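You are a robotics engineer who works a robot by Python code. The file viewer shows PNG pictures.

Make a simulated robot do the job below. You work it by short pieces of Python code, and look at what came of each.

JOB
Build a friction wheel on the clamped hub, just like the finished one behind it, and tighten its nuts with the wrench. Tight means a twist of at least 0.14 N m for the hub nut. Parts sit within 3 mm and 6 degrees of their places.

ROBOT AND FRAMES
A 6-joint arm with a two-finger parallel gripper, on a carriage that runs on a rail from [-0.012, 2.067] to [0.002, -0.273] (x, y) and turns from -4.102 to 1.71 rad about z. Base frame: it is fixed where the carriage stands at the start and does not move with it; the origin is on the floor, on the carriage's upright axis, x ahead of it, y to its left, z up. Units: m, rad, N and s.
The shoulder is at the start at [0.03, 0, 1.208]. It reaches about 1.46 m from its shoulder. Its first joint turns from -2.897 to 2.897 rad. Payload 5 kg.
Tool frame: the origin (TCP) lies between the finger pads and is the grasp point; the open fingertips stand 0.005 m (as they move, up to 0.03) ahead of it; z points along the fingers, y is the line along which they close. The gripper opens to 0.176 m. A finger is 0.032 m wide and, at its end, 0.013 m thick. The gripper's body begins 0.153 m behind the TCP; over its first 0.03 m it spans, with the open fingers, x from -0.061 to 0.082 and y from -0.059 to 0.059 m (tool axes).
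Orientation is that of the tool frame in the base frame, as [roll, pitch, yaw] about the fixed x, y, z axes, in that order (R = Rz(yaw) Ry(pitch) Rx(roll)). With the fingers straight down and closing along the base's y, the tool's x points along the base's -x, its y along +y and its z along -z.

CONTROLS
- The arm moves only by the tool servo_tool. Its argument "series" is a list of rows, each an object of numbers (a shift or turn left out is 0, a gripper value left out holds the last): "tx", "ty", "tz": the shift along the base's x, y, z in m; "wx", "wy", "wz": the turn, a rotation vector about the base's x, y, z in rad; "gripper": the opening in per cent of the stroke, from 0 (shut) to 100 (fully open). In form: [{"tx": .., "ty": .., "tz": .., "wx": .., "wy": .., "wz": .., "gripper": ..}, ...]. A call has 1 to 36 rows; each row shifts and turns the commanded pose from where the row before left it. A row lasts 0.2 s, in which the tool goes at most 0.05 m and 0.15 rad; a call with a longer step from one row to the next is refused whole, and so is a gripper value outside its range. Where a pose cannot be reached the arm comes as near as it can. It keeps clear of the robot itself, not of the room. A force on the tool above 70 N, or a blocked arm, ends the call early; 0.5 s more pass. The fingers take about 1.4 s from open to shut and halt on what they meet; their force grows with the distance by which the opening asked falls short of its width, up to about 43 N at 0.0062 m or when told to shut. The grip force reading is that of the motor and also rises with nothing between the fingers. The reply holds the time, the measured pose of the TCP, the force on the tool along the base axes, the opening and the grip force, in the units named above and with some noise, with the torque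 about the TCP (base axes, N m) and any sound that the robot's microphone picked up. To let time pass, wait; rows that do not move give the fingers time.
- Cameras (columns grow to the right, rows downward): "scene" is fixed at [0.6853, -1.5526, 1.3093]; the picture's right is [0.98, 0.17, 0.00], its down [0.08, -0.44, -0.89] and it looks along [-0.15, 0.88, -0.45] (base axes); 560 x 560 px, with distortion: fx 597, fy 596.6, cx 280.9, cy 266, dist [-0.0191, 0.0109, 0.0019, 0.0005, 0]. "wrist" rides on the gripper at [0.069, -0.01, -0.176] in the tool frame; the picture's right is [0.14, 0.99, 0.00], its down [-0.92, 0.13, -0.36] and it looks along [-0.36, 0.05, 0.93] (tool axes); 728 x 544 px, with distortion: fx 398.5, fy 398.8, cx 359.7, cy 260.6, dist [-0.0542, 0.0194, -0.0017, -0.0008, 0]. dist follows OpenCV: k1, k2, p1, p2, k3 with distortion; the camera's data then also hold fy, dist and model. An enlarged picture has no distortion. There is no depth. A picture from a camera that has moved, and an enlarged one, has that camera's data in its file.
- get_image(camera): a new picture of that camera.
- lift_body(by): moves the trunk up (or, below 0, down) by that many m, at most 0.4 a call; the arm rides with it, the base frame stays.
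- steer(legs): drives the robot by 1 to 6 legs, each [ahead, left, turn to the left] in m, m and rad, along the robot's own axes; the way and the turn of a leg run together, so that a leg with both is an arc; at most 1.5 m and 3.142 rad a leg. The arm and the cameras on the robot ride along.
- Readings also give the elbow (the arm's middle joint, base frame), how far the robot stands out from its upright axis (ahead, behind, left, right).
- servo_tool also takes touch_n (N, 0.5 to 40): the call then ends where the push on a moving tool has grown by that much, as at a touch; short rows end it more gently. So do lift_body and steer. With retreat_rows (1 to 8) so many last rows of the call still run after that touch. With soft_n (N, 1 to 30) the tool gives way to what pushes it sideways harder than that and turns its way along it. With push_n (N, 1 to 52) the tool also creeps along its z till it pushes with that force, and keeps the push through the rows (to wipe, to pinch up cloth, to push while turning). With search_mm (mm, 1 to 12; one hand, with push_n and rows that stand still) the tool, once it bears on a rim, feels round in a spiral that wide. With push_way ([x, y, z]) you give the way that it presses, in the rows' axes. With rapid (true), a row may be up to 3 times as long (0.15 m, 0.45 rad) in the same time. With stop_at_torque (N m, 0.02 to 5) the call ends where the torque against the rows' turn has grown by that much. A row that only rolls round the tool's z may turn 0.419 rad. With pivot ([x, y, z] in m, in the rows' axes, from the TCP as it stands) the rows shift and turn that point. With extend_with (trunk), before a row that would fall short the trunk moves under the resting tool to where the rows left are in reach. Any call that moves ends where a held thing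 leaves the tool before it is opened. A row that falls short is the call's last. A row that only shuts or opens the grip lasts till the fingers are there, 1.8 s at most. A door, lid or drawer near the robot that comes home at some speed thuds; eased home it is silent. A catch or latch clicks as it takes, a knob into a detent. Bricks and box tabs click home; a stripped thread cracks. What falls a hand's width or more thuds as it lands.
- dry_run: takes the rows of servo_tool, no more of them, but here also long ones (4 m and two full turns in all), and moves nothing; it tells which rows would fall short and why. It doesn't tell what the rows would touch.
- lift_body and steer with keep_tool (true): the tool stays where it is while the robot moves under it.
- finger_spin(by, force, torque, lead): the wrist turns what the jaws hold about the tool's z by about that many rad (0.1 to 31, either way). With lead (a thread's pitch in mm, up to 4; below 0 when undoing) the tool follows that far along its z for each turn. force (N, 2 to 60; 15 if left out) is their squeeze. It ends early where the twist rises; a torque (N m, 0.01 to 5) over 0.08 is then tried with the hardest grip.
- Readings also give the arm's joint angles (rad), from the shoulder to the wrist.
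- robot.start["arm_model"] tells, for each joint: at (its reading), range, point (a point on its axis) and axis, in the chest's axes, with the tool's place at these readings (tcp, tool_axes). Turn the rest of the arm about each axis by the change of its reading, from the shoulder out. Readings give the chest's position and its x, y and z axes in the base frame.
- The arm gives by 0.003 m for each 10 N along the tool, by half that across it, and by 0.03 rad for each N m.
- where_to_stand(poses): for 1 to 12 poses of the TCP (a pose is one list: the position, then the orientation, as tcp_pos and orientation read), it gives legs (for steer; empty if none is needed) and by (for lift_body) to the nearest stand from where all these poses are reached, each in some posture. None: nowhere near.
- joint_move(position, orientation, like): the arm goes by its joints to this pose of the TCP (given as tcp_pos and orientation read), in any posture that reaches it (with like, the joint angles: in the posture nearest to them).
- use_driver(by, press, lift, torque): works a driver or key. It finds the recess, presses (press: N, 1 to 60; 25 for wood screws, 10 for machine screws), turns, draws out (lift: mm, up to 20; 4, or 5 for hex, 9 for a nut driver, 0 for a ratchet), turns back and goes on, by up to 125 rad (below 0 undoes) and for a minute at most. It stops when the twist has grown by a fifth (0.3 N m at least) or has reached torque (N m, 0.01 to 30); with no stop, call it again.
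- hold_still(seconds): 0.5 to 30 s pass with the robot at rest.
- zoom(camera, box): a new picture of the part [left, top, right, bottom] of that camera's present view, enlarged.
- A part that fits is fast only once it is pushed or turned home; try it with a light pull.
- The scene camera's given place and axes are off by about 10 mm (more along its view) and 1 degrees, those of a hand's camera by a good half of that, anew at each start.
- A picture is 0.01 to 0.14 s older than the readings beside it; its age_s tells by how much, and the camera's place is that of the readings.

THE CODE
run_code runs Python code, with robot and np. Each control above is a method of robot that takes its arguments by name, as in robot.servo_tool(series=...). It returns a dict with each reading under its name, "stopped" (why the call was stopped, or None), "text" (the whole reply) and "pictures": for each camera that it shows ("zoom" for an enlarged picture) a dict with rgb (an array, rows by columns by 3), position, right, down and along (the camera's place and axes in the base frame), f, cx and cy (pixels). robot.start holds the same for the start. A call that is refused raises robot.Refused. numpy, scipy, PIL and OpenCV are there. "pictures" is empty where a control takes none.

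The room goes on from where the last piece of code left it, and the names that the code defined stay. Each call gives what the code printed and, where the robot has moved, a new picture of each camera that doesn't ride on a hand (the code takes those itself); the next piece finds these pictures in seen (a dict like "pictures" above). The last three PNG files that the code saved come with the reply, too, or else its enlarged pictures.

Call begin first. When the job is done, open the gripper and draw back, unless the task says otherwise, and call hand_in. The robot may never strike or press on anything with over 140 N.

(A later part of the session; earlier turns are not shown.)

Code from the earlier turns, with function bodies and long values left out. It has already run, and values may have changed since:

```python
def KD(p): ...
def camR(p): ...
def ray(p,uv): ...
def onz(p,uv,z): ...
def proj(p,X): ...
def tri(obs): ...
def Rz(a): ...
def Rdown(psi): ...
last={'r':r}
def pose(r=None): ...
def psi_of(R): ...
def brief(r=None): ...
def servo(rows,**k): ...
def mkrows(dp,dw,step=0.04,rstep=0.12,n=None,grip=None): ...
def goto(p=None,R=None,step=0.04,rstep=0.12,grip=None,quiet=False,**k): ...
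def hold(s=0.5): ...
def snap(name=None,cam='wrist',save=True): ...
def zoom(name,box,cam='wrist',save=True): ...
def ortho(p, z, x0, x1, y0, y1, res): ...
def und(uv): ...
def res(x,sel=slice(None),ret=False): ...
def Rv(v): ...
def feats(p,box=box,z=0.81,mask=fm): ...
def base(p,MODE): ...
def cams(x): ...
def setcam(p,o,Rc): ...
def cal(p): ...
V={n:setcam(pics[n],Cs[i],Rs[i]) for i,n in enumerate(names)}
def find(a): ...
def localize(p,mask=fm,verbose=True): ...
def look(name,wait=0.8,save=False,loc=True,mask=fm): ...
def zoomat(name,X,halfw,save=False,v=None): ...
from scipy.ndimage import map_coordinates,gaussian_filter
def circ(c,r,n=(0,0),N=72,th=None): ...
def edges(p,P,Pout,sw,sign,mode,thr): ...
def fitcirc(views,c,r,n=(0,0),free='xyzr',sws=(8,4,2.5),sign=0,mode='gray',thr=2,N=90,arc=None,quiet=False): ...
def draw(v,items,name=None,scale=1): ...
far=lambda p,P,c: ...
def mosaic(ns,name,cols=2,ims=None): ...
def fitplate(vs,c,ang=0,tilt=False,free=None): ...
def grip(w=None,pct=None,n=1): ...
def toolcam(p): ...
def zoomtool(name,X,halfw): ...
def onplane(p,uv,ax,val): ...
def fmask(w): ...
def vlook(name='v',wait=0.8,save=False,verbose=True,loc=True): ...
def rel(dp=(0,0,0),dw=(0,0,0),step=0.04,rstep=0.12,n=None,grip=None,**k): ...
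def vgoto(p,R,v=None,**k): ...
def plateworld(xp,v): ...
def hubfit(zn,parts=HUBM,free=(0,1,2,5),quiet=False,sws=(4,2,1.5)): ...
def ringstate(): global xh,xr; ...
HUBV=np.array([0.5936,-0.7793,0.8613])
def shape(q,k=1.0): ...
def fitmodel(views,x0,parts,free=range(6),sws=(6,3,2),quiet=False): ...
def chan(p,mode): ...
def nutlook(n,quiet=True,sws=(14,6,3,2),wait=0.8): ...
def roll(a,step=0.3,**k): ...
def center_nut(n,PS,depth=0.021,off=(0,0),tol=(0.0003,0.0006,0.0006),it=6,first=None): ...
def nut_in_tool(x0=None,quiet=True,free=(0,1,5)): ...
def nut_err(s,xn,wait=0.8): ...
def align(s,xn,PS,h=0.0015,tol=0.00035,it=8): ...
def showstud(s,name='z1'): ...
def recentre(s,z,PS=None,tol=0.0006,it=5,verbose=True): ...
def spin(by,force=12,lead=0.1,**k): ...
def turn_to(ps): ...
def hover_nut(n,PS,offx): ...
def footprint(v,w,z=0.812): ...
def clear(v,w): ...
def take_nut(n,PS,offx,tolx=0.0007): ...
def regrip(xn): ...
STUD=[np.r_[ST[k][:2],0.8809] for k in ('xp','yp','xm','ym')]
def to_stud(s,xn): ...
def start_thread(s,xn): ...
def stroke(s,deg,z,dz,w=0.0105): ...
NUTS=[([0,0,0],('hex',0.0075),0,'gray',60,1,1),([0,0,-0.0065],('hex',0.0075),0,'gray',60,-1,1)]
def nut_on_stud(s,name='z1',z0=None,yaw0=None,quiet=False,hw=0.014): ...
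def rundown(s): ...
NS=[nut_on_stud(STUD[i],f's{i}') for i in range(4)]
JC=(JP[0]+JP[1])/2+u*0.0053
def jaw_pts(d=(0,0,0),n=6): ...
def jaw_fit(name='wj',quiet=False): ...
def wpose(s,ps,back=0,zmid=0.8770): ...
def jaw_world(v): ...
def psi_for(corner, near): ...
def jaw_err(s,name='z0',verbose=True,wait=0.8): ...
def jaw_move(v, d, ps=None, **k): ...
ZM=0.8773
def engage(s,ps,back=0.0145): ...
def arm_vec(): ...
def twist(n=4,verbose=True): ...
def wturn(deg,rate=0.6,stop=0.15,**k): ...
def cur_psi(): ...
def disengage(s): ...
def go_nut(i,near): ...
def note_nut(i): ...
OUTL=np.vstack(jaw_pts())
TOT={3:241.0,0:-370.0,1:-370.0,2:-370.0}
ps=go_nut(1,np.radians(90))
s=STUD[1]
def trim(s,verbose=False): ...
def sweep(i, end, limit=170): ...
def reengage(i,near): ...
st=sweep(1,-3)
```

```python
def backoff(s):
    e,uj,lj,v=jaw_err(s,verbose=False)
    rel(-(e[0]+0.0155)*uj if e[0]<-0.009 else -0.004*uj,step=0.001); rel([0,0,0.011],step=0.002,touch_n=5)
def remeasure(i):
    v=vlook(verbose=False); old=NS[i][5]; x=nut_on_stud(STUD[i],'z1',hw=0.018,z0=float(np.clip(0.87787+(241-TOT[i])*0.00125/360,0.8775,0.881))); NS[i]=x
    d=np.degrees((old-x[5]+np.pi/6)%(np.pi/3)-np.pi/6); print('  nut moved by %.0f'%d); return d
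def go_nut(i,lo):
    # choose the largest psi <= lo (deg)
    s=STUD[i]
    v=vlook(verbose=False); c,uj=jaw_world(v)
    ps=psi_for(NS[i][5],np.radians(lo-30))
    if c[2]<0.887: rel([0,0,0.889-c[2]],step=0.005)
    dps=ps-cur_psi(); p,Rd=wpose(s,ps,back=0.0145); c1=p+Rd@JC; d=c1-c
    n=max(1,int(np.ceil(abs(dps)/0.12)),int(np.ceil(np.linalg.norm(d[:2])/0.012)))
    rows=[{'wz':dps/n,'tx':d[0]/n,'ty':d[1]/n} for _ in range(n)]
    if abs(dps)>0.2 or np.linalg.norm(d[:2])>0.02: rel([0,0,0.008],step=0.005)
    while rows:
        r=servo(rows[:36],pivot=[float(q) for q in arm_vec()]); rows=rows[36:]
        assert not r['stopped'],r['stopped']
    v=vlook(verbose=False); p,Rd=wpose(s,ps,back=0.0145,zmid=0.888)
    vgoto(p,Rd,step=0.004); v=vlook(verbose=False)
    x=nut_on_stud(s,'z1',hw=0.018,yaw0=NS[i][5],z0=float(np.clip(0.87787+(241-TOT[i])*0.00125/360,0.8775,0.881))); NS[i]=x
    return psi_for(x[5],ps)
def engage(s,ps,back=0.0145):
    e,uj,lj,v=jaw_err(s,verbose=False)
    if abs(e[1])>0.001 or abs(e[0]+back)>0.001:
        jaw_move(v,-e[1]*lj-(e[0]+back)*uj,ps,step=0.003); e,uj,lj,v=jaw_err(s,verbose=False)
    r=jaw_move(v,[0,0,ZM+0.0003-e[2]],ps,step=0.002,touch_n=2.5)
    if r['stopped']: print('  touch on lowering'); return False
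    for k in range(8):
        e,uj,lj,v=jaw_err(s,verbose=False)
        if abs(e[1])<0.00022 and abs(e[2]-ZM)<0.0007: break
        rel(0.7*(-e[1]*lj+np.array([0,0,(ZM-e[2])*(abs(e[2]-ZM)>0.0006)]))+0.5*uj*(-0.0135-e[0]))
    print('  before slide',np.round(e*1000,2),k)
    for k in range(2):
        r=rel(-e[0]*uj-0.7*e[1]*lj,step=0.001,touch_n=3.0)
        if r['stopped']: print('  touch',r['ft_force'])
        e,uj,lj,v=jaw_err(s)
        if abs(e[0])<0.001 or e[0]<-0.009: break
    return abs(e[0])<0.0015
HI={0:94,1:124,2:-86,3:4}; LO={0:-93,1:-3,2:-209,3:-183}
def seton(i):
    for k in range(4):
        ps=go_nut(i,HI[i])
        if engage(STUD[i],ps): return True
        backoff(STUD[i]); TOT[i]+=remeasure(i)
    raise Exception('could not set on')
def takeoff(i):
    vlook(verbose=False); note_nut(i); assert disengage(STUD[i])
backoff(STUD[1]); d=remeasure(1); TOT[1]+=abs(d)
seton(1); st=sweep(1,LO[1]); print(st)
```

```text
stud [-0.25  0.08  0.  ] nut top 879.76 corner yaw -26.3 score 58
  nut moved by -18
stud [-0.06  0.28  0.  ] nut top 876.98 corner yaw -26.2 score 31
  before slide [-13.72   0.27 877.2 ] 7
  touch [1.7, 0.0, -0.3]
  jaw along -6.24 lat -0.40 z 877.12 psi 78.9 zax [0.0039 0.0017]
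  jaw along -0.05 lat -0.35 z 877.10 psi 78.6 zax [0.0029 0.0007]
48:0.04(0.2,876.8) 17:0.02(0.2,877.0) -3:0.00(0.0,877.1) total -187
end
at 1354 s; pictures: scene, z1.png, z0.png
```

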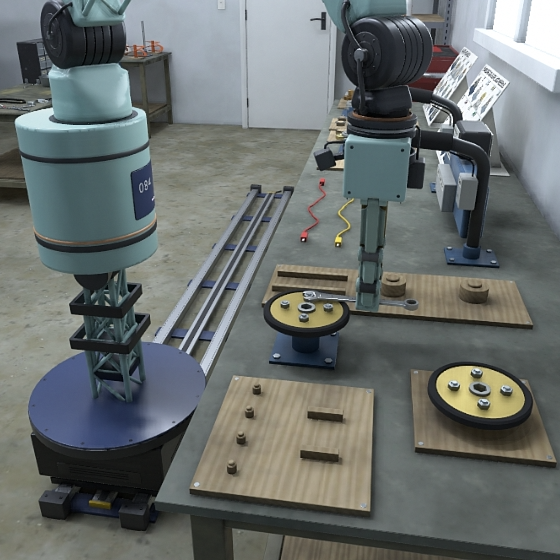

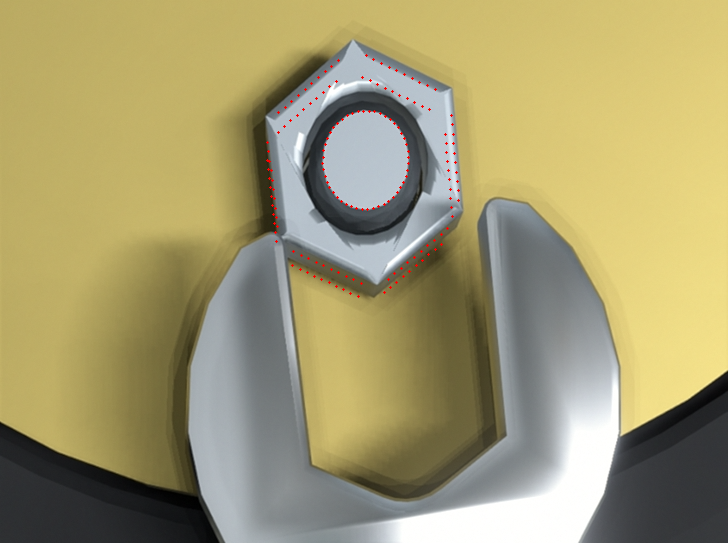

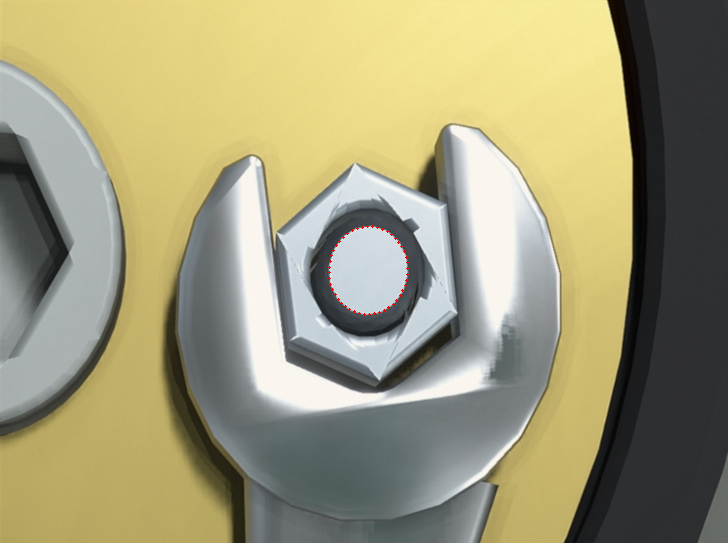

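```python
def run_free(i,first=True,limit=130):
    for k in range(7):
        if k or not first: takeoff(i)
        seton(i); st=sweep(i,LO[i],limit)
        if st!='end': return st
st=run_free(1,first=False); print(st,TOT)
```

```text
stud [-0.3   0.08  0.  ] nut top 879.46 corner yaw 12.9 score 53
  before slide [-13.15  -0.04 877.54] 3
  jaw along -0.33 lat -0.23 z 877.20 psi 118.9 zax [0.0002 0.0011]
88:0.00(-0.7,876.5) 57:-0.02(0.0,878.1) 26:-0.01(0.2,877.4) -3:0.01(0.2,877.3) total -69
stud [-0.18 -0.03  0.  ] nut top 879.09 corner yaw 15.5 score 53
  before slide [-13.56   0.26 876.6 ] 7
  touch [0.2, 1.6, -1.3]
  jaw along -12.20 lat -0.51 z 877.01 psi 121.1 zax [-0.0021 -0.003 ]
stud [-0.27 -0.04  0.  ] nut top 879.04 corner yaw 0.5 score 43
  nut moved by 15
stud [ 0.29 -0.    0.  ] nut top 877.29 corner yaw 0.8 score 23
  touch on lowering
stud [-0.01  0.48  0.  ] nut top 878.63 corner yaw 29.5 score 27
  nut moved by -29
stud [-0.17  0.13  0.  ] nut top 878.88 corner yaw 28.2 score 10
  before slide [-13.49  -0.12 877.22] 2
  touch [-1.0, 2.0, -1.4]
  jaw along -11.10 lat -0.10 z 877.58 psi 73.6 zax [ 0.0028 -0.0044]
stud [-0.18  0.09  0.  ] nut top 878.96 corner yaw 0.2 score 49
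  nut moved by 28
stud [-0.23 -0.47  0.  ] nut top 878.95 corner yaw 0.3 score 52
  before slide [-14.02  -0.11 877.26] 7
  jaw along 1.13 lat -0.13 z 877.92 psi 105.3 zax [0.0001 0.0008]
  jaw along 1.10 lat -0.19 z 877.93 psi 105.3 zax [-0.0002  0.0003]
74:0.03(-0.6,877.2) 44:0.02(-0.4,877.0) 13:-0.01(-0.7,877.5) -3:-0.02(-0.5,877.4) total 50
stud [-0.12  0.08  0.  ] nut top 878.64 corner yaw 15.5 score 52
  before slide [-13.51  -0.05 877.83] 3
  jaw along 0.11 lat 0.16 z 877.67 psi 120.7 zax [-0.0029 -0.0045]
90:-0.02(0.2,877.7) 58:0.05(0.2,877.5) 37:0.02(0.2,877.6) total 130
limit {3: 241.0, 0: -370.0, 1: np.float64(129.6854256201919), 2: -370.0}
at 1564 s; pictures: scene, z1.png, z0.png
```

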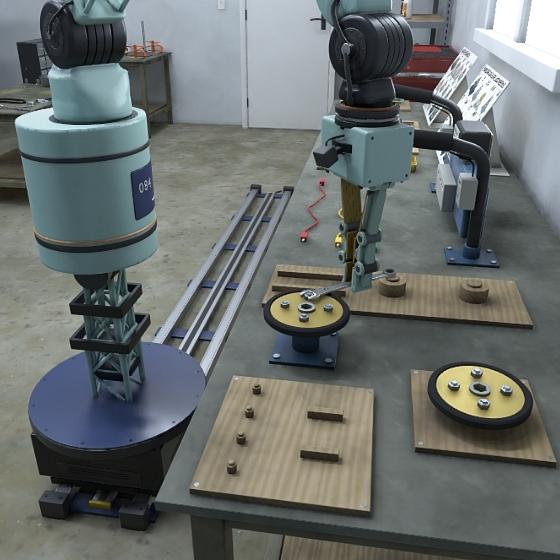

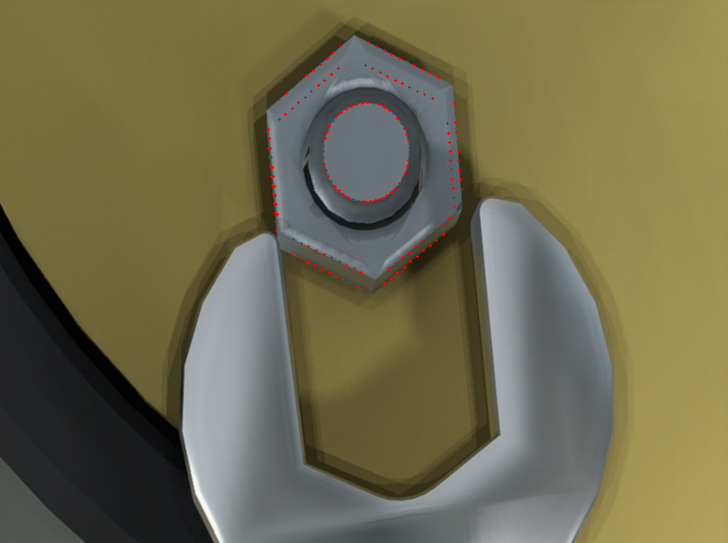

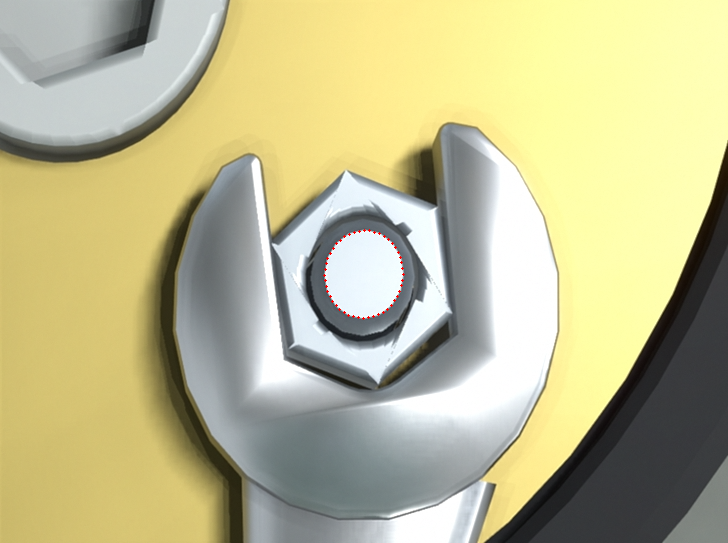

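```python
_nos=nut_on_stud
def nut_on_stud(s,name='z1',z0=None,yaw0=None,quiet=False,hw=0.014):
    v=last['v']; zoomat(name,s,hw); p=V[name]
    c=fitcirc([name],s,0.00297,free='xy',sign=0,sws=(6,4,2),N=40,thr=1,quiet=True)
    best=None
    for cc0 in (c[:2],s[:2]):
     for zz in ([z0] if z0 else [0.8778,0.8785,0.8797]):
      for yy in ([yaw0] if yaw0 is not None else np.radians([0,12,24,36,48])):
        try: x,it=fitmodel([name],np.r_[cc0,zz,0,0,yy],NUTS,free=[0,1,5] if z0 else [2,5],sws=(8,4,2),quiet=True)
        except Exception: continue
        sc=0
        for P,q in zip(it,NUTS):
            cc=x[:3]+q[0]; e,nr,ok=edges(p,P,cc+(P-cc)*1.05,1.5,0,'gray',1)
            sc+=(ok&(((P-cc)[:,:2]@(cc-p['position'])[:2])*q[5]>0)).sum()
        if best is None or sc>best[0]: best=(sc,x,it)
    sc,x,it=best; draw(name,it+[c],name)
    x[5]=(x[5]+np.pi/6)%(np.pi/3)-np.pi/6
    if not quiet: print('stud',np.round((c[:3]-s)*1000,2),'nut top %.2f'%(x[2]*1000),'corner yaw %.1f'%np.degrees(x[5]),'score',sc)
    if sc<30 and yaw0 is not None: x[5]=yaw0
    return x
LOG={0:[],1:[],2:[],3:[]}
def slow(i,target,step=4,rate=0.3,stop=0.35,need=1,fresh=False):
    s=STUD[i]; start=np.degrees(cur_psi()); base=TOT[i]-(4 if fresh else 0); o=[]; hits=0; k=0
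    while True:
        c=np.degrees(cur_psi()); TOT[i]=base+start-c
        d=min(c-LO[i],step)
        if d<1: st='end'; break
        r=wturn(d,rate=rate,stop=stop); t=twist(4,verbose=False); TOT[i]=base+start-np.degrees(cur_psi())
        LOG[i].append((TOT[i],t)); o.append('%.0f:%.2f'%(TOT[i],t)); k+=1
        if t>target: hits+=1
        if hits>=need or t>target+0.1 or r['stopped']: st='twist'; break
        if k%5==0: trim(s)
    print(' '.join(o),st); return st
st=slow(1,0.12)
if st=='end':
    takeoff(1); seton(1); st=slow(1,0.12,fresh=True)
e,uj,lj,v=jaw_err(STUD[1],wait=0)
```

```text
134:-0.00 138:0.00 142:0.03 146:-0.01 150:-0.01 154:0.02 158:0.01 162:0.04 166:-0.03 169:-0.00 end
stud [-0.26  0.02  0.  ] nut top 878.12 corner yaw 16.2 score 43
  before slide [-13.32  -0.11 877.4 ] 4
  touch [0.4, 1.0, -0.8]
  jaw along -1.35 lat -0.32 z 877.05 psi 121.8 zax [ 0.0049 -0.0004]
  jaw along -0.02 lat -0.28 z 876.88 psi 121.7 zax [ 0.0047 -0.0007]
169:-0.00 173:-0.02 177:0.01 181:0.01 185:-0.01 189:-0.02 193:-0.04 198:0.01 201:0.04 206:-0.00 210:0.06 214:-0.01 218:0.02 222:0.10 226:0.02 230:0.01 234:0.03 238:0.02 242:0.04 246:0.00 250:0.04 255:0.09 258:0.06 263:0.05 267:0.02 270:0.13 twist
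  jaw along 0.09 lat -0.13 z 877.25 psi 16.2 zax [ 0.0054 -0.0052]
at 1782 s; pictures: scene, z1.png, z0.png
```

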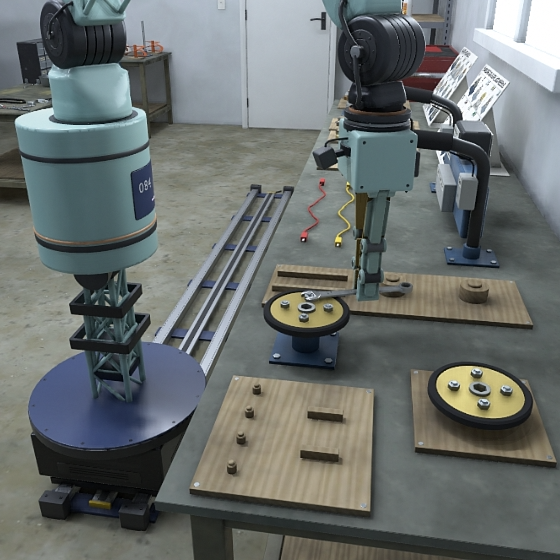

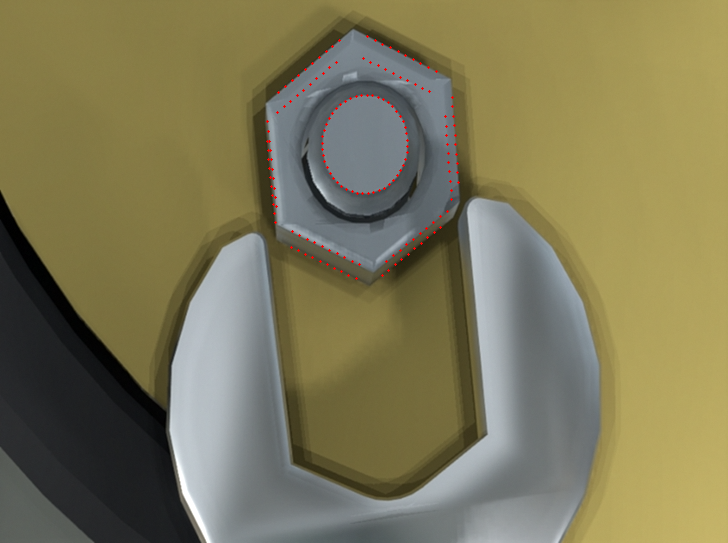

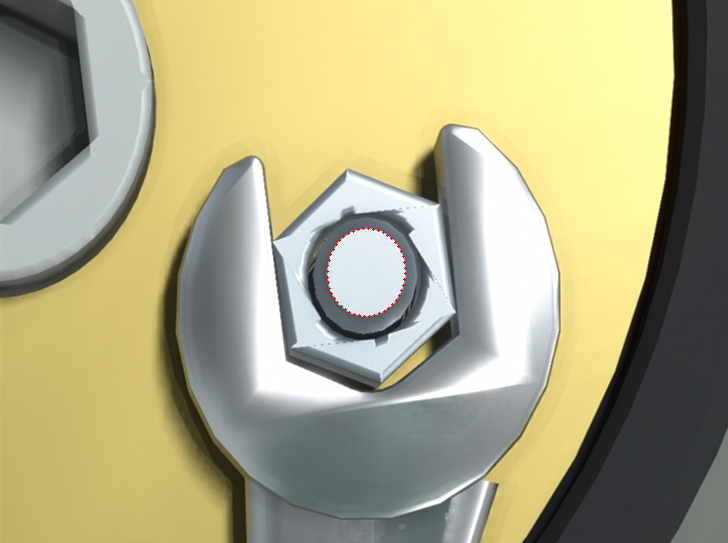

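```python
takeoff(1)
st=run_free(0,limit=185); print(st,TOT)
st=slow(0,0.12,step=5,rate=0.4)
if st=='end':
    takeoff(0); seton(0); st=slow(0,0.12,step=5,rate=0.4,fresh=True)
e,uj,lj,v=jaw_err(STUD[0],wait=0)
```

```text
stud [-0.22 -0.16  0.  ] nut top 879.99 corner yaw -17.9 score 40
  before slide [-14.14   0.17 877.36] 1
  jaw along -0.45 lat -0.19 z 877.02 psi 87.2 zax [ 0.002  -0.0016]
56:0.02(-0.2,877.3) 25:0.00(-0.1,877.1) -5:0.03(0.0,877.3) -36:-0.00(-0.3,877.1) -67:-0.02(-0.6,877.2) -93:-0.02(-0.6,877.0) total -194
stud [-0.16 -0.02  0.  ] nut top 879.38 corner yaw -14.3 score 55
  before slide [-12.93  -0.16 877.69] 3
  jaw along -0.06 lat -0.09 z 877.31 psi 90.6 zax [-0.0015 -0.0022]
60:0.02(0.1,877.6) 29:0.04(0.1,877.7) -2:0.01(0.1,877.3) -33:-0.01(0.1,877.3) -64:-0.01(0.0,877.0) -93:0.03(-0.7,877.6) total -14
stud [-0.24  0.05  0.  ] nut top 878.76 corner yaw -15.0 score 47
  before slide [-13.67   0.17 877.97] 4
  jaw along -1.11 lat -0.20 z 877.57 psi 90.3 zax [ 0.0021 -0.0009]
  jaw along -0.12 lat -0.19 z 877.29 psi 90.3 zax [0.0019 0.    ]
60:-0.00(0.1,877.7) 28:0.02(0.1,877.6) -3:0.03(-0.1,877.3) -34:0.02(0.1,877.7) -65:-0.03(0.0,877.7) -93:-0.03(0.1,877.0) total 165
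stud [-0.01 -0.05  0.  ] nut top 878.13 corner yaw -14.2 score 55
  touch on lowering
stud [-0.12  0.13  0.  ] nut top 878.13 corner yaw -14.3 score 44
  nut moved by 0
stud [-0.17  0.17  0.  ] nut top 878.13 corner yaw -14.1 score 45
  before slide [-14.62   0.18 877.  ] 0
  jaw along -0.81 lat 0.29 z 877.35 psi 90.6 zax [-0.0034  0.0036]
67:0.02(-0.6,876.4) total 185
limit {3: 241.0, 0: np.float64(184.93324918265984), 1: np.float64(270.4256562830121), 2: -370.0}
190:-0.01 195:-0.01 200:-0.00 205:-0.03 210:0.00 215:-0.02 220:0.03 224:0.01 230:0.00 234:0.01 239:0.05 244:0.05 249:0.07 254:0.07 259:0.05 264:0.10 269:0.06 274:0.14 twist
  jaw along -0.08 lat 0.05 z 877.68 psi -22.3 zax [0.0033 0.0015]
at 2112 s; pictures: scene, z1.png, z0.png
```

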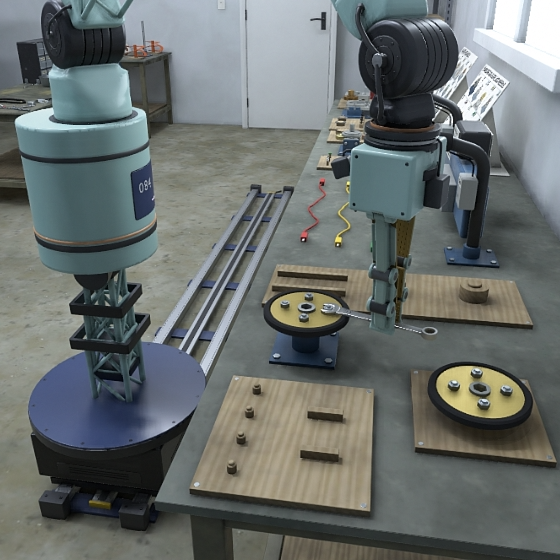

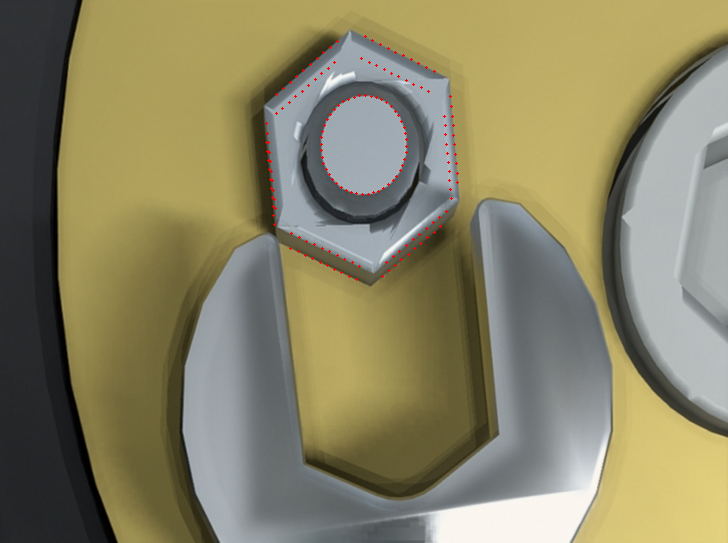

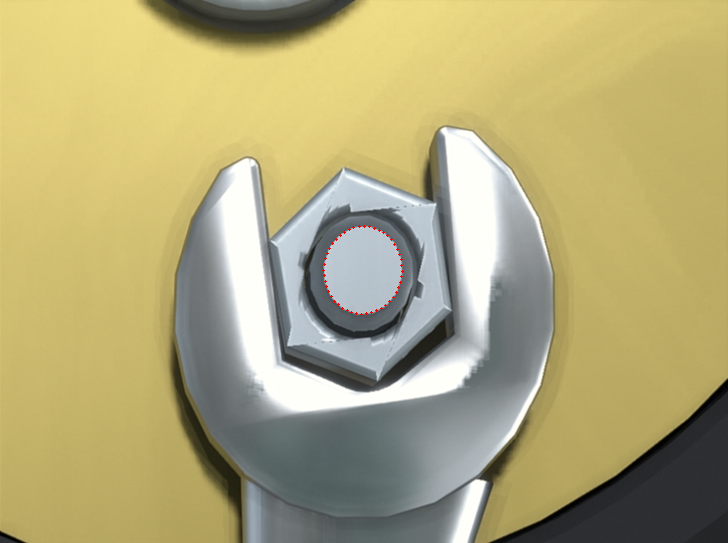

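```python
takeoff(0)
st=run_free(2,limit=200); print(st,TOT)
st=slow(2,0.12,step=5,rate=0.4)
if st=='end':
    takeoff(2); seton(2); st=slow(2,0.12,step=5,rate=0.4,fresh=True)
e,uj,lj,v=jaw_err(STUD[2],wait=0)
```

```text
stud [-0.07 -0.53  0.  ] nut top 879.99 corner yaw -16.9 score 37
  before slide [-14.08  -0.11 876.93] 1
  touch [0.4, 0.3, -0.7]
  jaw along -13.51 lat 0.43 z 876.90 psi -92.2 zax [-0.0001  0.0011]
stud [ 0.07 -0.36  0.  ] nut top 879.99 corner yaw -12.6 score 39
  nut moved by -4
stud [ 0.33 -0.44  0.  ] nut top 880.01 corner yaw -12.7 score 28
  before slide [-14.2    0.1  877.48] 0
  jaw along -0.85 lat 0.18 z 877.76 psi -87.9 zax [0.0028 0.0003]
-118:0.04(-0.8,877.9) -149:0.01(-0.7,877.4) -181:0.08(-0.1,877.8) -209:-0.05(-0.4,878.0) total -257
stud [0.04 0.07 0.  ] nut top 879.60 corner yaw -10.0 score 37
  before slide [-14.27  -0.11 877.61] 1
  touch [0.1, -1.1, -0.5]
  jaw along -13.34 lat 0.05 z 877.74 psi -145.1 zax [-0.0017  0.0029]
stud [-0.02 -0.07  0.  ] nut top 879.60 corner yaw -6.8 score 40
  nut moved by -3
stud [-0.03  0.3   0.  ] nut top 879.61 corner yaw -7.2 score 32
  touch on lowering
stud [ 0.02 -0.15  0.  ] nut top 879.61 corner yaw -6.8 score 39
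  nut moved by -0
stud [ 0.02 -0.18  0.  ] nut top 879.61 corner yaw -7.0 score 38
  touch on lowering
stud [ 0.1  -0.14  0.  ] nut top 879.61 corner yaw -11.7 score 21
  nut moved by 5
stud [ 0.15 -0.62  0.  ] nut top 879.60 corner yaw -7.4 score 40
  before slide [-13.48   0.03 877.21] 2
  jaw along -0.09 lat 0.22 z 877.90 psi -82.6 zax [-0.0037 -0.0033]
-114:0.04(-0.0,877.0) -145:0.01(-0.5,876.7) -176:0.02(-0.3,877.2) -206:-0.03(0.1,877.3) -209:0.01(0.0,877.8) total -134
stud [0.01 0.08 0.  ] nut top 879.17 corner yaw -10.8 score 32
  before slide [-14.78   0.07 877.54] 1
  touch [-1.8, -1.9, -0.1]
  jaw along -12.26 lat -0.93 z 877.40 psi -145.9 zax [-0.0023 -0.0022]
stud [-0.19  0.04  0.  ] nut top 879.17 corner yaw 6.5 score 48
  nut moved by -17
stud [-0.1  -0.05  0.  ] nut top 879.23 corner yaw 6.8 score 31
  before slide [-14.35   0.18 877.49] 0
  jaw along -0.53 lat -0.57 z 877.51 psi -128.1 zax [-0.0018 -0.0011]
-160:-0.01(0.1,877.8) -191:0.00(0.1,878.1) -209:-0.01(0.1,877.1) total -74
stud [-0.08 -0.07  0.  ] nut top 878.96 corner yaw -9.6 score 35
  before slide [-13.56  -0.21 876.93] 6
  touch [-0.5, -2.3, -0.4]
  jaw along -12.43 lat -0.55 z 877.25 psi -145.2 zax [0.0051 0.0024]
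stud [-0.12  0.05  0.  ] nut top 878.96 corner yaw 10.9 score 36
  nut moved by -20
stud [0.05 0.09 0.  ] nut top 879.04 corner yaw 11.1 score 38
  before slide [-14.13   0.   877.52] 1
  touch [1.1, -0.5, 0.4]
  jaw along -6.11 lat 0.08 z 877.42 psi -123.9 zax [-0.0028  0.0047]
  jaw along -0.04 lat -0.07 z 877.38 psi -123.8 zax [-0.0038  0.0048]
-155:0.04(-0.2,876.9) -186:-0.02(-0.6,877.2) -209:0.05(-0.7,876.6) total -14
stud [ 0.02 -0.05  0.  ] nut top 878.75 corner yaw -11.2 score 38
  touch on lowering
stud [-0.12  0.11  0.  ] nut top 878.75 corner yaw -10.7 score 36
  nut moved by -0
stud [0.07 0.05 0.  ] nut top 878.76 corner yaw -10.5 score 33
  before slide [-14.35  -0.03 877.81] 1
  touch [-0.1, -2.4, -0.4]
  jaw along -12.34 lat -0.77 z 877.62 psi -146.4 zax [ 0.0034 -0.0033]
stud [0.   0.07 0.  ] nut top 878.76 corner yaw 6.0 score 45
  nut moved by -16
stud [ 0.16 -0.26  0.  ] nut top 878.81 corner yaw 5.9 score 30
  before slide [-13.27  -0.15 877.36] 3
  jaw along -0.64 lat -0.25 z 877.10 psi -128.8 zax [-0.0043 -0.0018]
-160:0.03(0.0,877.5) -191:0.05(-0.0,877.8) -209:0.02(0.0,877.9) total 45
stud [-0.02 -0.21  0.  ] nut top 878.55 corner yaw -10.6 score 36
  before slide [-14.16  -0.1  876.74] 2
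  touch [-1.1, -1.8, 0.3]
  jaw along -12.29 lat -0.46 z 877.19 psi -146.2 zax [ 0.001  -0.0042]
stud [0.   0.02 0.  ] nut top 878.55 corner yaw 10.7 score 37
  nut moved by -21
stud [0.02 0.02 0.  ] nut top 878.62 corner yaw 10.9 score 32
  before slide [-15.4    0.2  877.44] 0
  jaw along 0.03 lat 0.27 z 877.11 psi -124.4 zax [ 0.     -0.0011]
-155:0.04(-0.0,877.3) -186:-0.01(-0.2,877.3) -209:0.01(-0.1,877.2) total 105
stud [ 0.05 -0.    0.  ] nut top 878.34 corner yaw -11.6 score 39
  before slide [-14.25  -0.18 877.54] 2
  touch [-0.1, -0.8, -1.0]
  jaw along -13.32 lat -0.09 z 877.84 psi -146.6 zax [-0.0016 -0.0005]
stud [-0.04 -0.11  0.  ] nut top 878.34 corner yaw 3.9 score 44
  nut moved by -16
stud [ 0.04 -0.    0.  ] nut top 878.40 corner yaw 4.1 score 31
  touch on lowering
stud [0.14 0.   0.  ] nut top 878.40 corner yaw 4.9 score 38
  nut moved by -1
stud [-0.04 -0.11  0.  ] nut top 878.40 corner yaw 4.6 score 33
  touch on lowering
stud [-0.13  0.    0.  ] nut top 878.40 corner yaw -0.4 score 22
  nut moved by 5
stud [-0.01  0.1   0.  ] nut top 878.38 corner yaw 4.9 score 50
  before slide [-13.19  -0.01 877.96] 2
  jaw along -1.38 lat -0.41 z 876.98 psi -131.3 zax [ 0.0076 -0.002 ]
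  jaw along -0.75 lat 0.01 z 878.15 psi -131.5 zax [ 0.009  -0.0024]
-163:0.04(0.0,877.8) -193:-0.01(0.0,878.2) -209:-0.03(-0.2,877.0) total 167
None {3: 241.0, 0: np.float64(273.98125003376174), 1: np.float64(270.4256562830121), 2: np.float64(166.86591537586594)}
 end
stud [ 0.05 -0.02  0.  ] nut top 878.13 corner yaw -11.5 score 35
  before slide [-13.59   0.08 877.88] 1
  jaw along -1.03 lat 0.11 z 877.20 psi -146.5 zax [-0.0003  0.0019]
  jaw along 0.00 lat 0.13 z 877.96 psi -146.6 zax [0.0003 0.0017]
168:-0.01 172:-0.01 178:-0.02 182:-0.00 187:0.01 192:-0.01 198:-0.01 202:-0.01 207:0.03 213:0.01 217:0.04 222:-0.01 225:0.02 end
  jaw along -0.06 lat 0.11 z 877.24 psi 151.3 zax [-0.0014 -0.0014]
at 2676 s; pictures: scene, z1.png, z0.png
```

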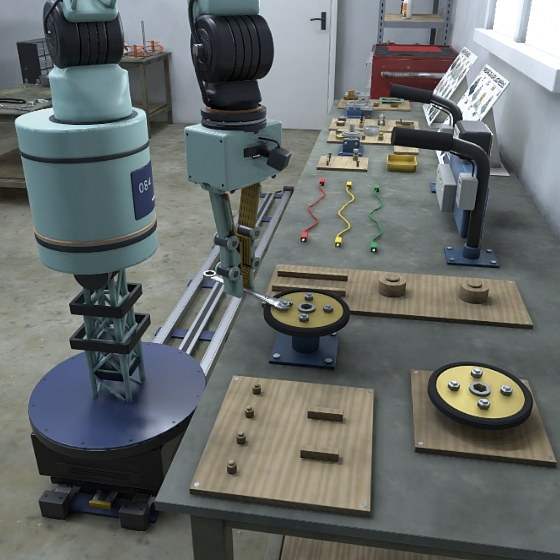

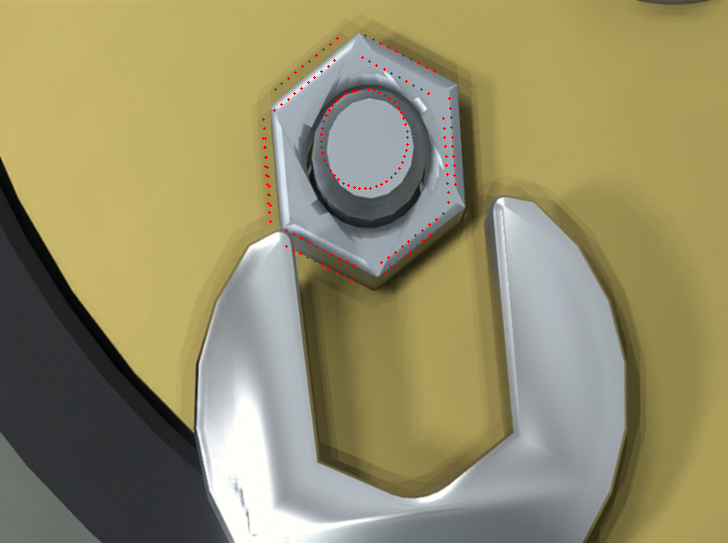

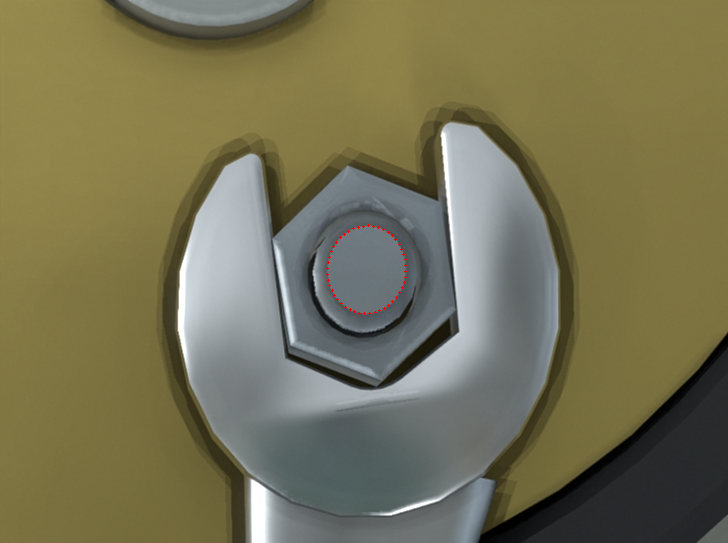

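```python
def find_stud(name,s):
    p=V[name]; g=chan(p,'gray'); th=np.linspace(0,2*np.pi,48,endpoint=False)
    ui=proj(p,circ(s,0.00285,th=th));uo=proj(p,circ(s,0.00309,th=th))
    Jx=proj(p,s+[0.001,0,0])-proj(p,s);Jy=proj(p,s+[0,0.001,0])-proj(p,s)
    gx,gy=np.meshgrid(np.arange(-1.6,1.61,0.05),np.arange(-1.6,1.61,0.05)); off=gx.ravel()[:,None]*Jx+gy.ravel()[:,None]*Jy
    a=map_coordinates(g,[ui[None,:,1]+off[:,1:2],ui[None,:,0]+off[:,0:1]],order=1);b=map_coordinates(g,[uo[None,:,1]+off[:,1:2],uo[None,:,0]+off[:,0:1]],order=1)
    um=proj(p,circ(s,0.0026,th=th)); m=map_coordinates(g,[um[None,:,1]+off[:,1:2],um[None,:,0]+off[:,0:1]],order=1)
    sc=np.minimum(abs(a-b),12).mean(1)-0.5*np.abs(m-np.median(m,axis=1,keepdims=True)).mean(1)
    k=sc.argmax(); c=s+[gx.ravel()[k]/1000,gy.ravel()[k]/1000,0]
    return fitcirc([name],c,0.00297,free='xy',sign=0,sws=(2,1.5),N=40,thr=1,quiet=True)
k=find_stud('z1',STUD[2]); print((k[:3]-STUD[2])*1000); draw('z1',[k],'z2')
def jaw_err(s,name='z0',verbose=True,wait=0.8):
    v=vlook(verbose=False,wait=wait); c,uj=jaw_world(v)
    zoomat(name,(s+c)/2,0.02)
    k=find_stud(name,s); sm=k[:3]
    uj[2]=0; uj/=np.linalg.norm(uj); lj=np.array([-uj[1],uj[0],0])
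    e=np.array([(c-sm)@uj,(c-sm)@lj,c[2]])
    draw(name,[k],name)
    if verbose: print('  jaw along %.2f lat %.2f z %.2f psi %.1f'%(e[0]*1000,e[1]*1000,e[2]*1000,np.degrees(psi_of(v['Rt']))),'stud off',np.round((sm-s)[:2]*1000,2))
    return e,uj,lj,v
HI[2]=-81
takeoff(2); seton(2); st=slow(2,0.12,step=5,rate=0.4,fresh=True)
e,uj,lj,v=jaw_err(STUD[2],wait=0)
```

```text
[-0.0701 -0.6888  0.    ]
stud [ 0.27 -0.43  0.  ] nut top 877.93 corner yaw -9.4 score 32
  before slide [-13.42   0.07 877.04] 2
  jaw along -0.30 lat 0.03 z 877.08 psi -84.8 stud off [ 0.33 -0.39]
226:0.02 230:0.00 235:0.01 240:0.07 245:0.03 250:-0.00 255:0.02 260:0.02 265:0.06 270:0.10 275:0.04 280:0.08 285:0.07 290:0.12 295:0.07 300:0.12 twist
  jaw along -0.05 lat -0.08 z 877.08 psi -163.9 stud off [-0.06 -0.29]
at 2786 s; pictures: scene, z2.png, z1.png, z0.png
```

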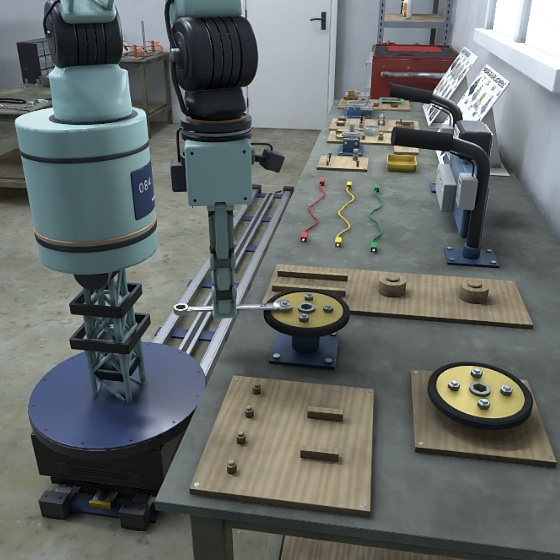

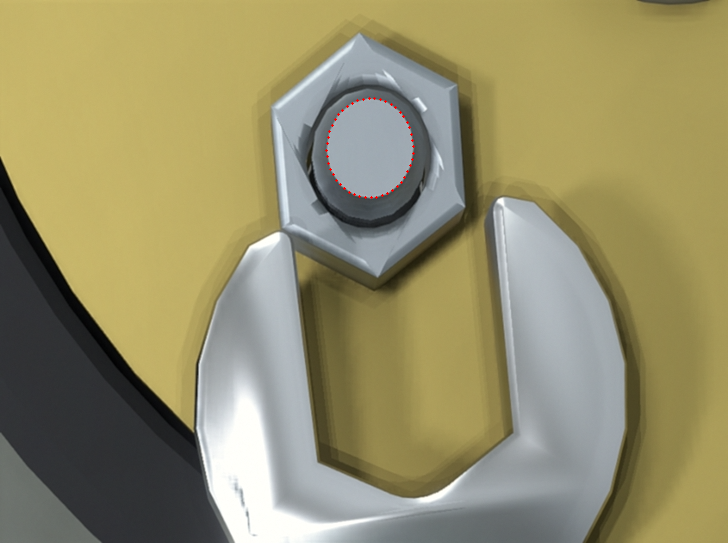

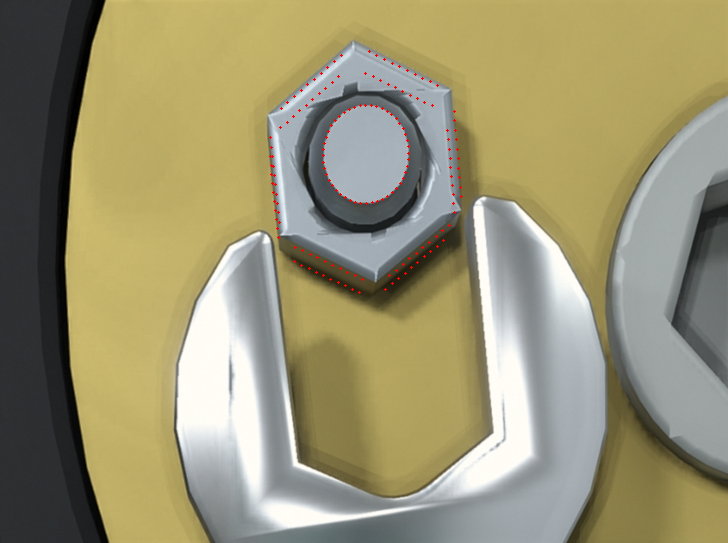

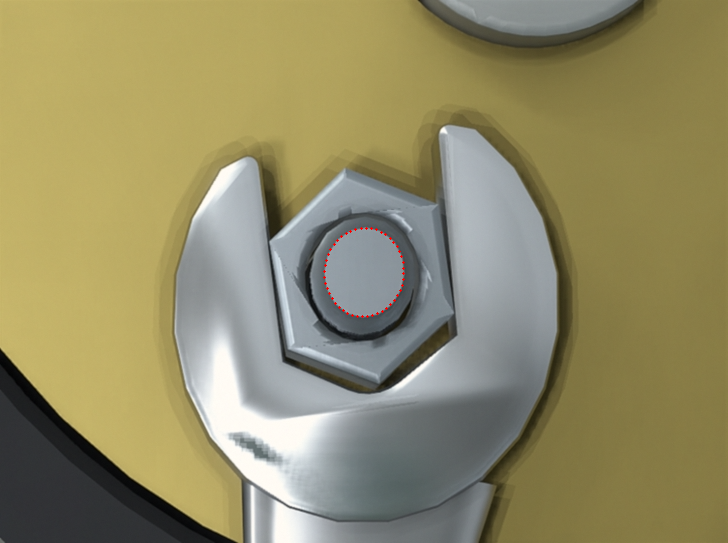

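```python
def final(i,fresh=False,target=0.19,need=2,step=3):
    s=STUD[i]; start=np.degrees(cur_psi()); base=TOT[i]-(4 if fresh else 0); o=[]; hits=0; k=0
    while True:
        c=np.degrees(cur_psi()); d=min(c-LO[i],step)
        if d<1: st='end'; break
        r=wturn(d,rate=0.25,stop=0.35); t=twist(3,verbose=False); n=3
        if t>0.12: t=(t*3+twist(6,verbose=False)*6)/9; n=9
        TOT[i]=base+start-np.degrees(cur_psi())
        LOG[i].append((TOT[i],t)); o.append('%.0f:%.3f'%(TOT[i],t)); k+=1
        if t>target: hits+=1
        if hits>=need or t>0.24 or r['stopped']: st='twist'; break
        if k%5==0: trim(s)
    print(' '.join(o),st); return st
st=final(2)
e,uj,lj,v=jaw_err(STUD[2],wait=0)
```

```text
303:0.103 306:0.160 309:0.079 312:0.170 315:0.076 318:0.123 321:0.089 324:0.226 327:0.100 329:0.173 332:0.326 twist
  jaw along -0.09 lat -0.10 z 877.75 psi 163.8 stud off [-0.09 -0.36]
at 2872 s; pictures: scene, z0.png
```

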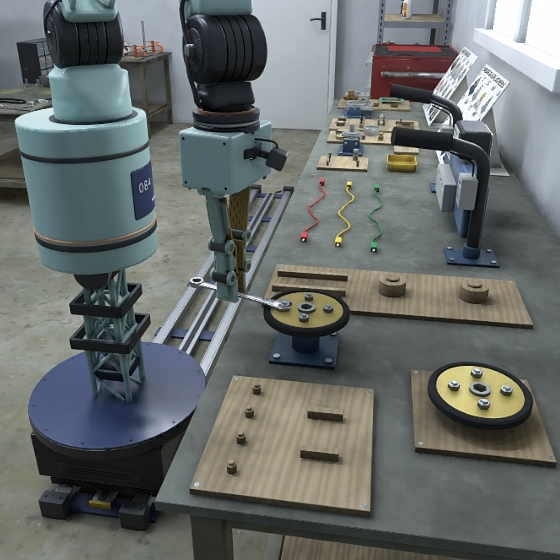

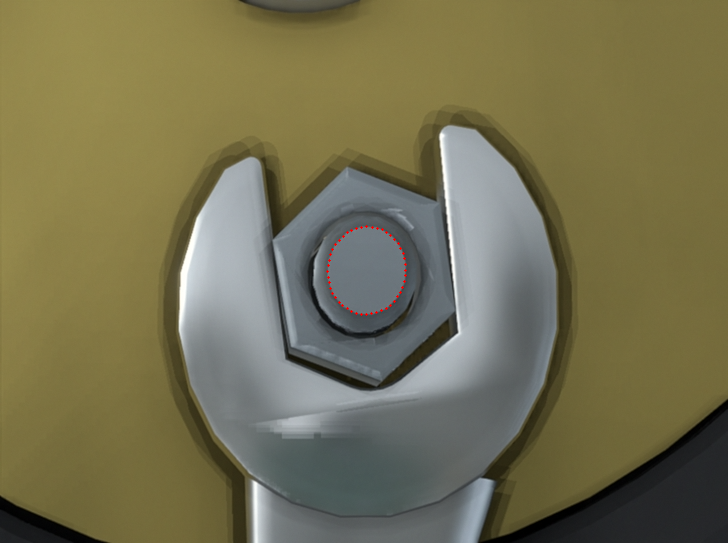

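```python
for k in range(3): twist(6)
print(last['r']['text']); zoom('z2',[215,265,335,365],cam='scene');
```

```text
twist 0.313 F [-3.35 -2.02 -0.37] Tz 0.063 psi 163.8
  twist 0.346 F [-3.62 -2.1  -0.09] Tz 0.083 psi 163.8
  twist 0.309 F [-3.42 -1.91 -0.22] Tz 0.067 psi 163.8
t: 2881.6
tcp_pos: [0.4752, -0.7565, 0.8951]
orientation: [3.137, 0.004, -0.283]
ft_force: [-2.5, -2.1, 0.0]
mean force: [-3.5, -2.45, -0.37]
ft_torque: [-0.03, 0.04, 0.07]
opening: 0.0133
gripper_force: 42.3
joint angles: [0.848, 0.744, 0.0, 2.051, -0.021, 0.347, 2.595]
elbow: [0.3436, -0.6023, 1.6557]
trunk travel left (down, up): [-0.175, 0.175]
robot x, y, heading: [-0.0011, -0.2475, 0.002]
stands out: [0.563, 0.247, 2.547, 0.577]
chest position: [0.001, -0.2489, 1.2076]
chest axes: [[1.0, 0.0, 0.0001], [0.0, 1.0, 0.0001], [-0.0001, -0.0001, 1.0]]
stops so far: 1, the hardest at 94 N
at 2882 s; pictures: scene, z2.png
```

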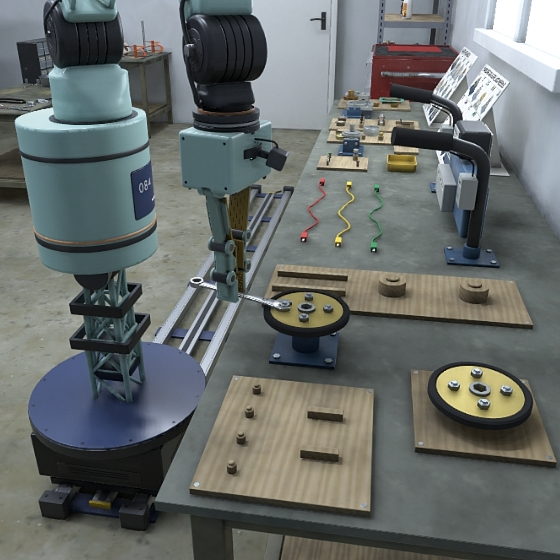

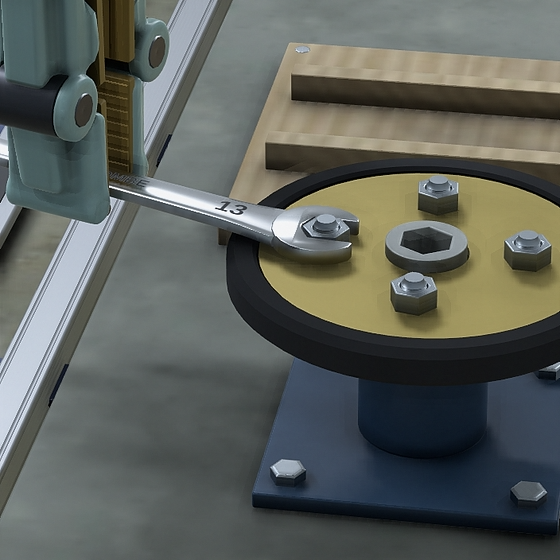

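```python
def takeoff(i):
    vlook(verbose=False); note_nut(i)
    wturn(-1.5,rate=0.3,stop=None)
    assert disengage(STUD[i])
takeoff(2)
HI[0]=80
seton(0); st=final(0,fresh=True,step=2,need=3)
e,uj,lj,v=jaw_err(STUD[0],wait=0); twist(6)
```

```text
stud [-0.19  0.2   0.  ] nut top 877.76 corner yaw -3.1 score 53
  touch on lowering
stud [-0.01  0.03  0.  ] nut top 877.76 corner yaw -3.0 score 57
  nut moved by -0
stud [-0.05  0.1   0.  ] nut top 877.76 corner yaw -3.2 score 58
  touch on lowering
stud [-0.07  0.07  0.  ] nut top 877.76 corner yaw -3.0 score 58
  nut moved by -0
stud [-0.18  0.15  0.  ] nut top 877.76 corner yaw -3.2 score 56
  touch on lowering
stud [-0.21  0.18  0.  ] nut top 877.76 corner yaw -3.0 score 58
  nut moved by -0
stud [-0.15  0.19  0.  ] nut top 877.76 corner yaw -2.9 score 47
  touch on lowering
stud [-0.13  0.11  0.  ] nut top 877.76 corner yaw -3.1 score 58
  nut moved by 0
Traceback (most recent call last):
  File "code96", line 8, in <module>
    seton(0); st=final(0,fresh=True,step=2,need=3)
    ~~~~~^^^
  File "code88", line 48, in seton
    raise Exception('could not set on')
Exception: could not set on
at 2937 s; pictures: scene, z0.png, z1.png
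```

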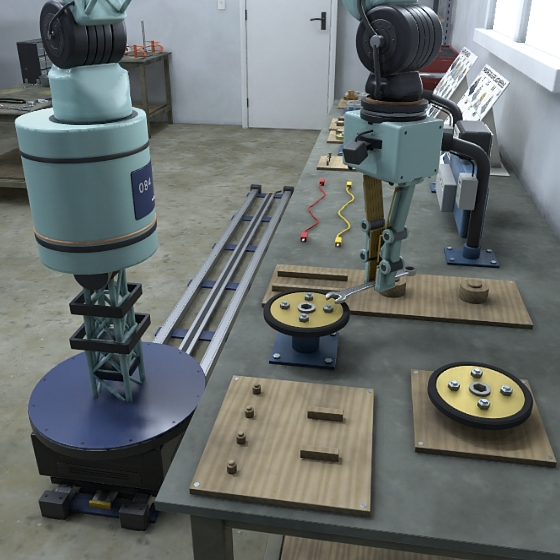

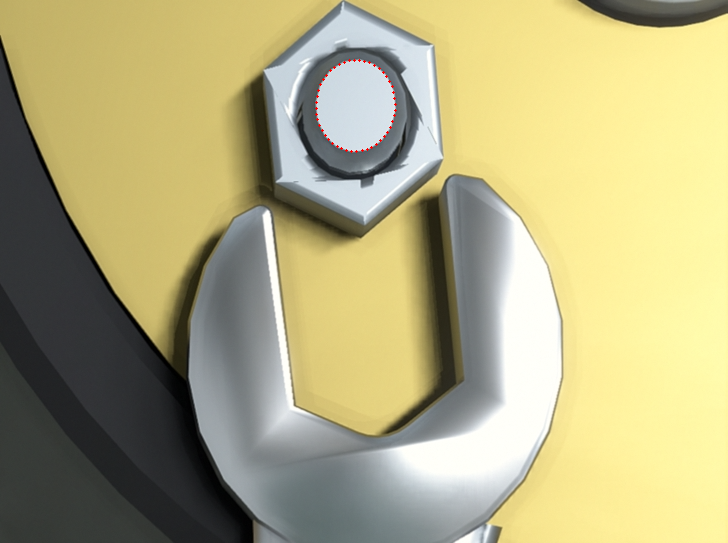

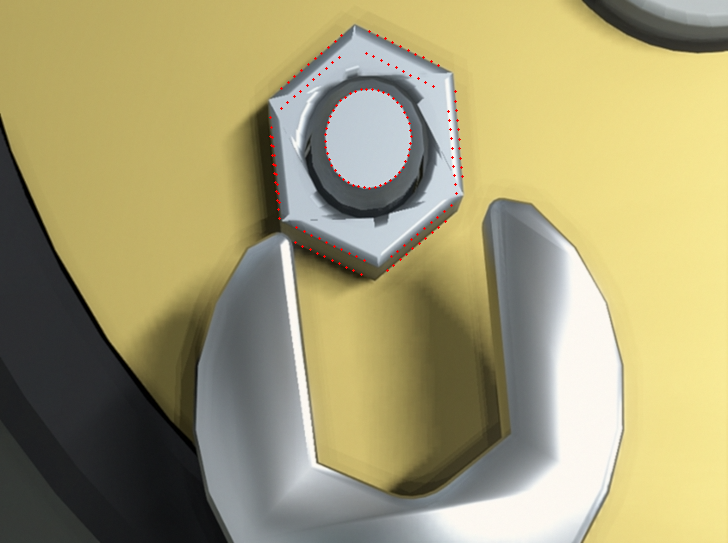

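```python
v=vlook(); zoomtool('wj2',[0.086,0,0.015],0.02); zoomtool('wr2',[-0.063,0,0.012],0.02)
mosaic(['wj1','wj2','wr1','wr2'],'m1')
s=STUD[0]; e,uj,lj,v=jaw_err(s)
r=rel([0,0,0.880-e[2]],step=0.002,touch_n=2.5); print(r['stopped']); e,uj,lj,v=jaw_err(s)
r=rel([0,0,-0.005],step=0.0004,touch_n=2.5); brief(); e,uj,lj,v=jaw_err(s); twist(3)
zoom('z2',[275,255,395,355],cam='scene');
```

```text
loc n 70 med 0.28 d [ 0.01 -0.28 -0.42 -0.83 -2.22  0.02]
  vis p [ 0.6982 -0.7042  0.9059] psi 41.91 zax [ 0.0019 -0.0001] | read [ 0.6989 -0.7044  0.9065]
  jaw along -15.31 lat -0.53 z 888.60 psi 41.9 stud off [-0.12  0.11]
None
  jaw along -15.49 lat -0.36 z 880.34 psi 41.9 stud off [-0.03  0.03]
t 2943.3 p [ 0.6993 -0.7045  0.8962] psi 41.9 zax [-0.0041 -0.0059 -1.    ] F [0.0, 0.1, -0.7] T [-0.05, 0.05, 0.03] op 0.0133 gf 42.9 stop: stopped in row 10: the force on the tool changed by as much as was asked; the commanded pose now lies on the row's line, as far along as the tool got
  jaw along -15.21 lat -0.08 z 877.91 psi 41.9 stud off [-0.06  0.07]
  twist 0.025 F [-0.18 -0.09  1.32] Tz 0.020 psi 42.0
at 2946 s; pictures: scene, m1.png, z0.png, z2.png
```

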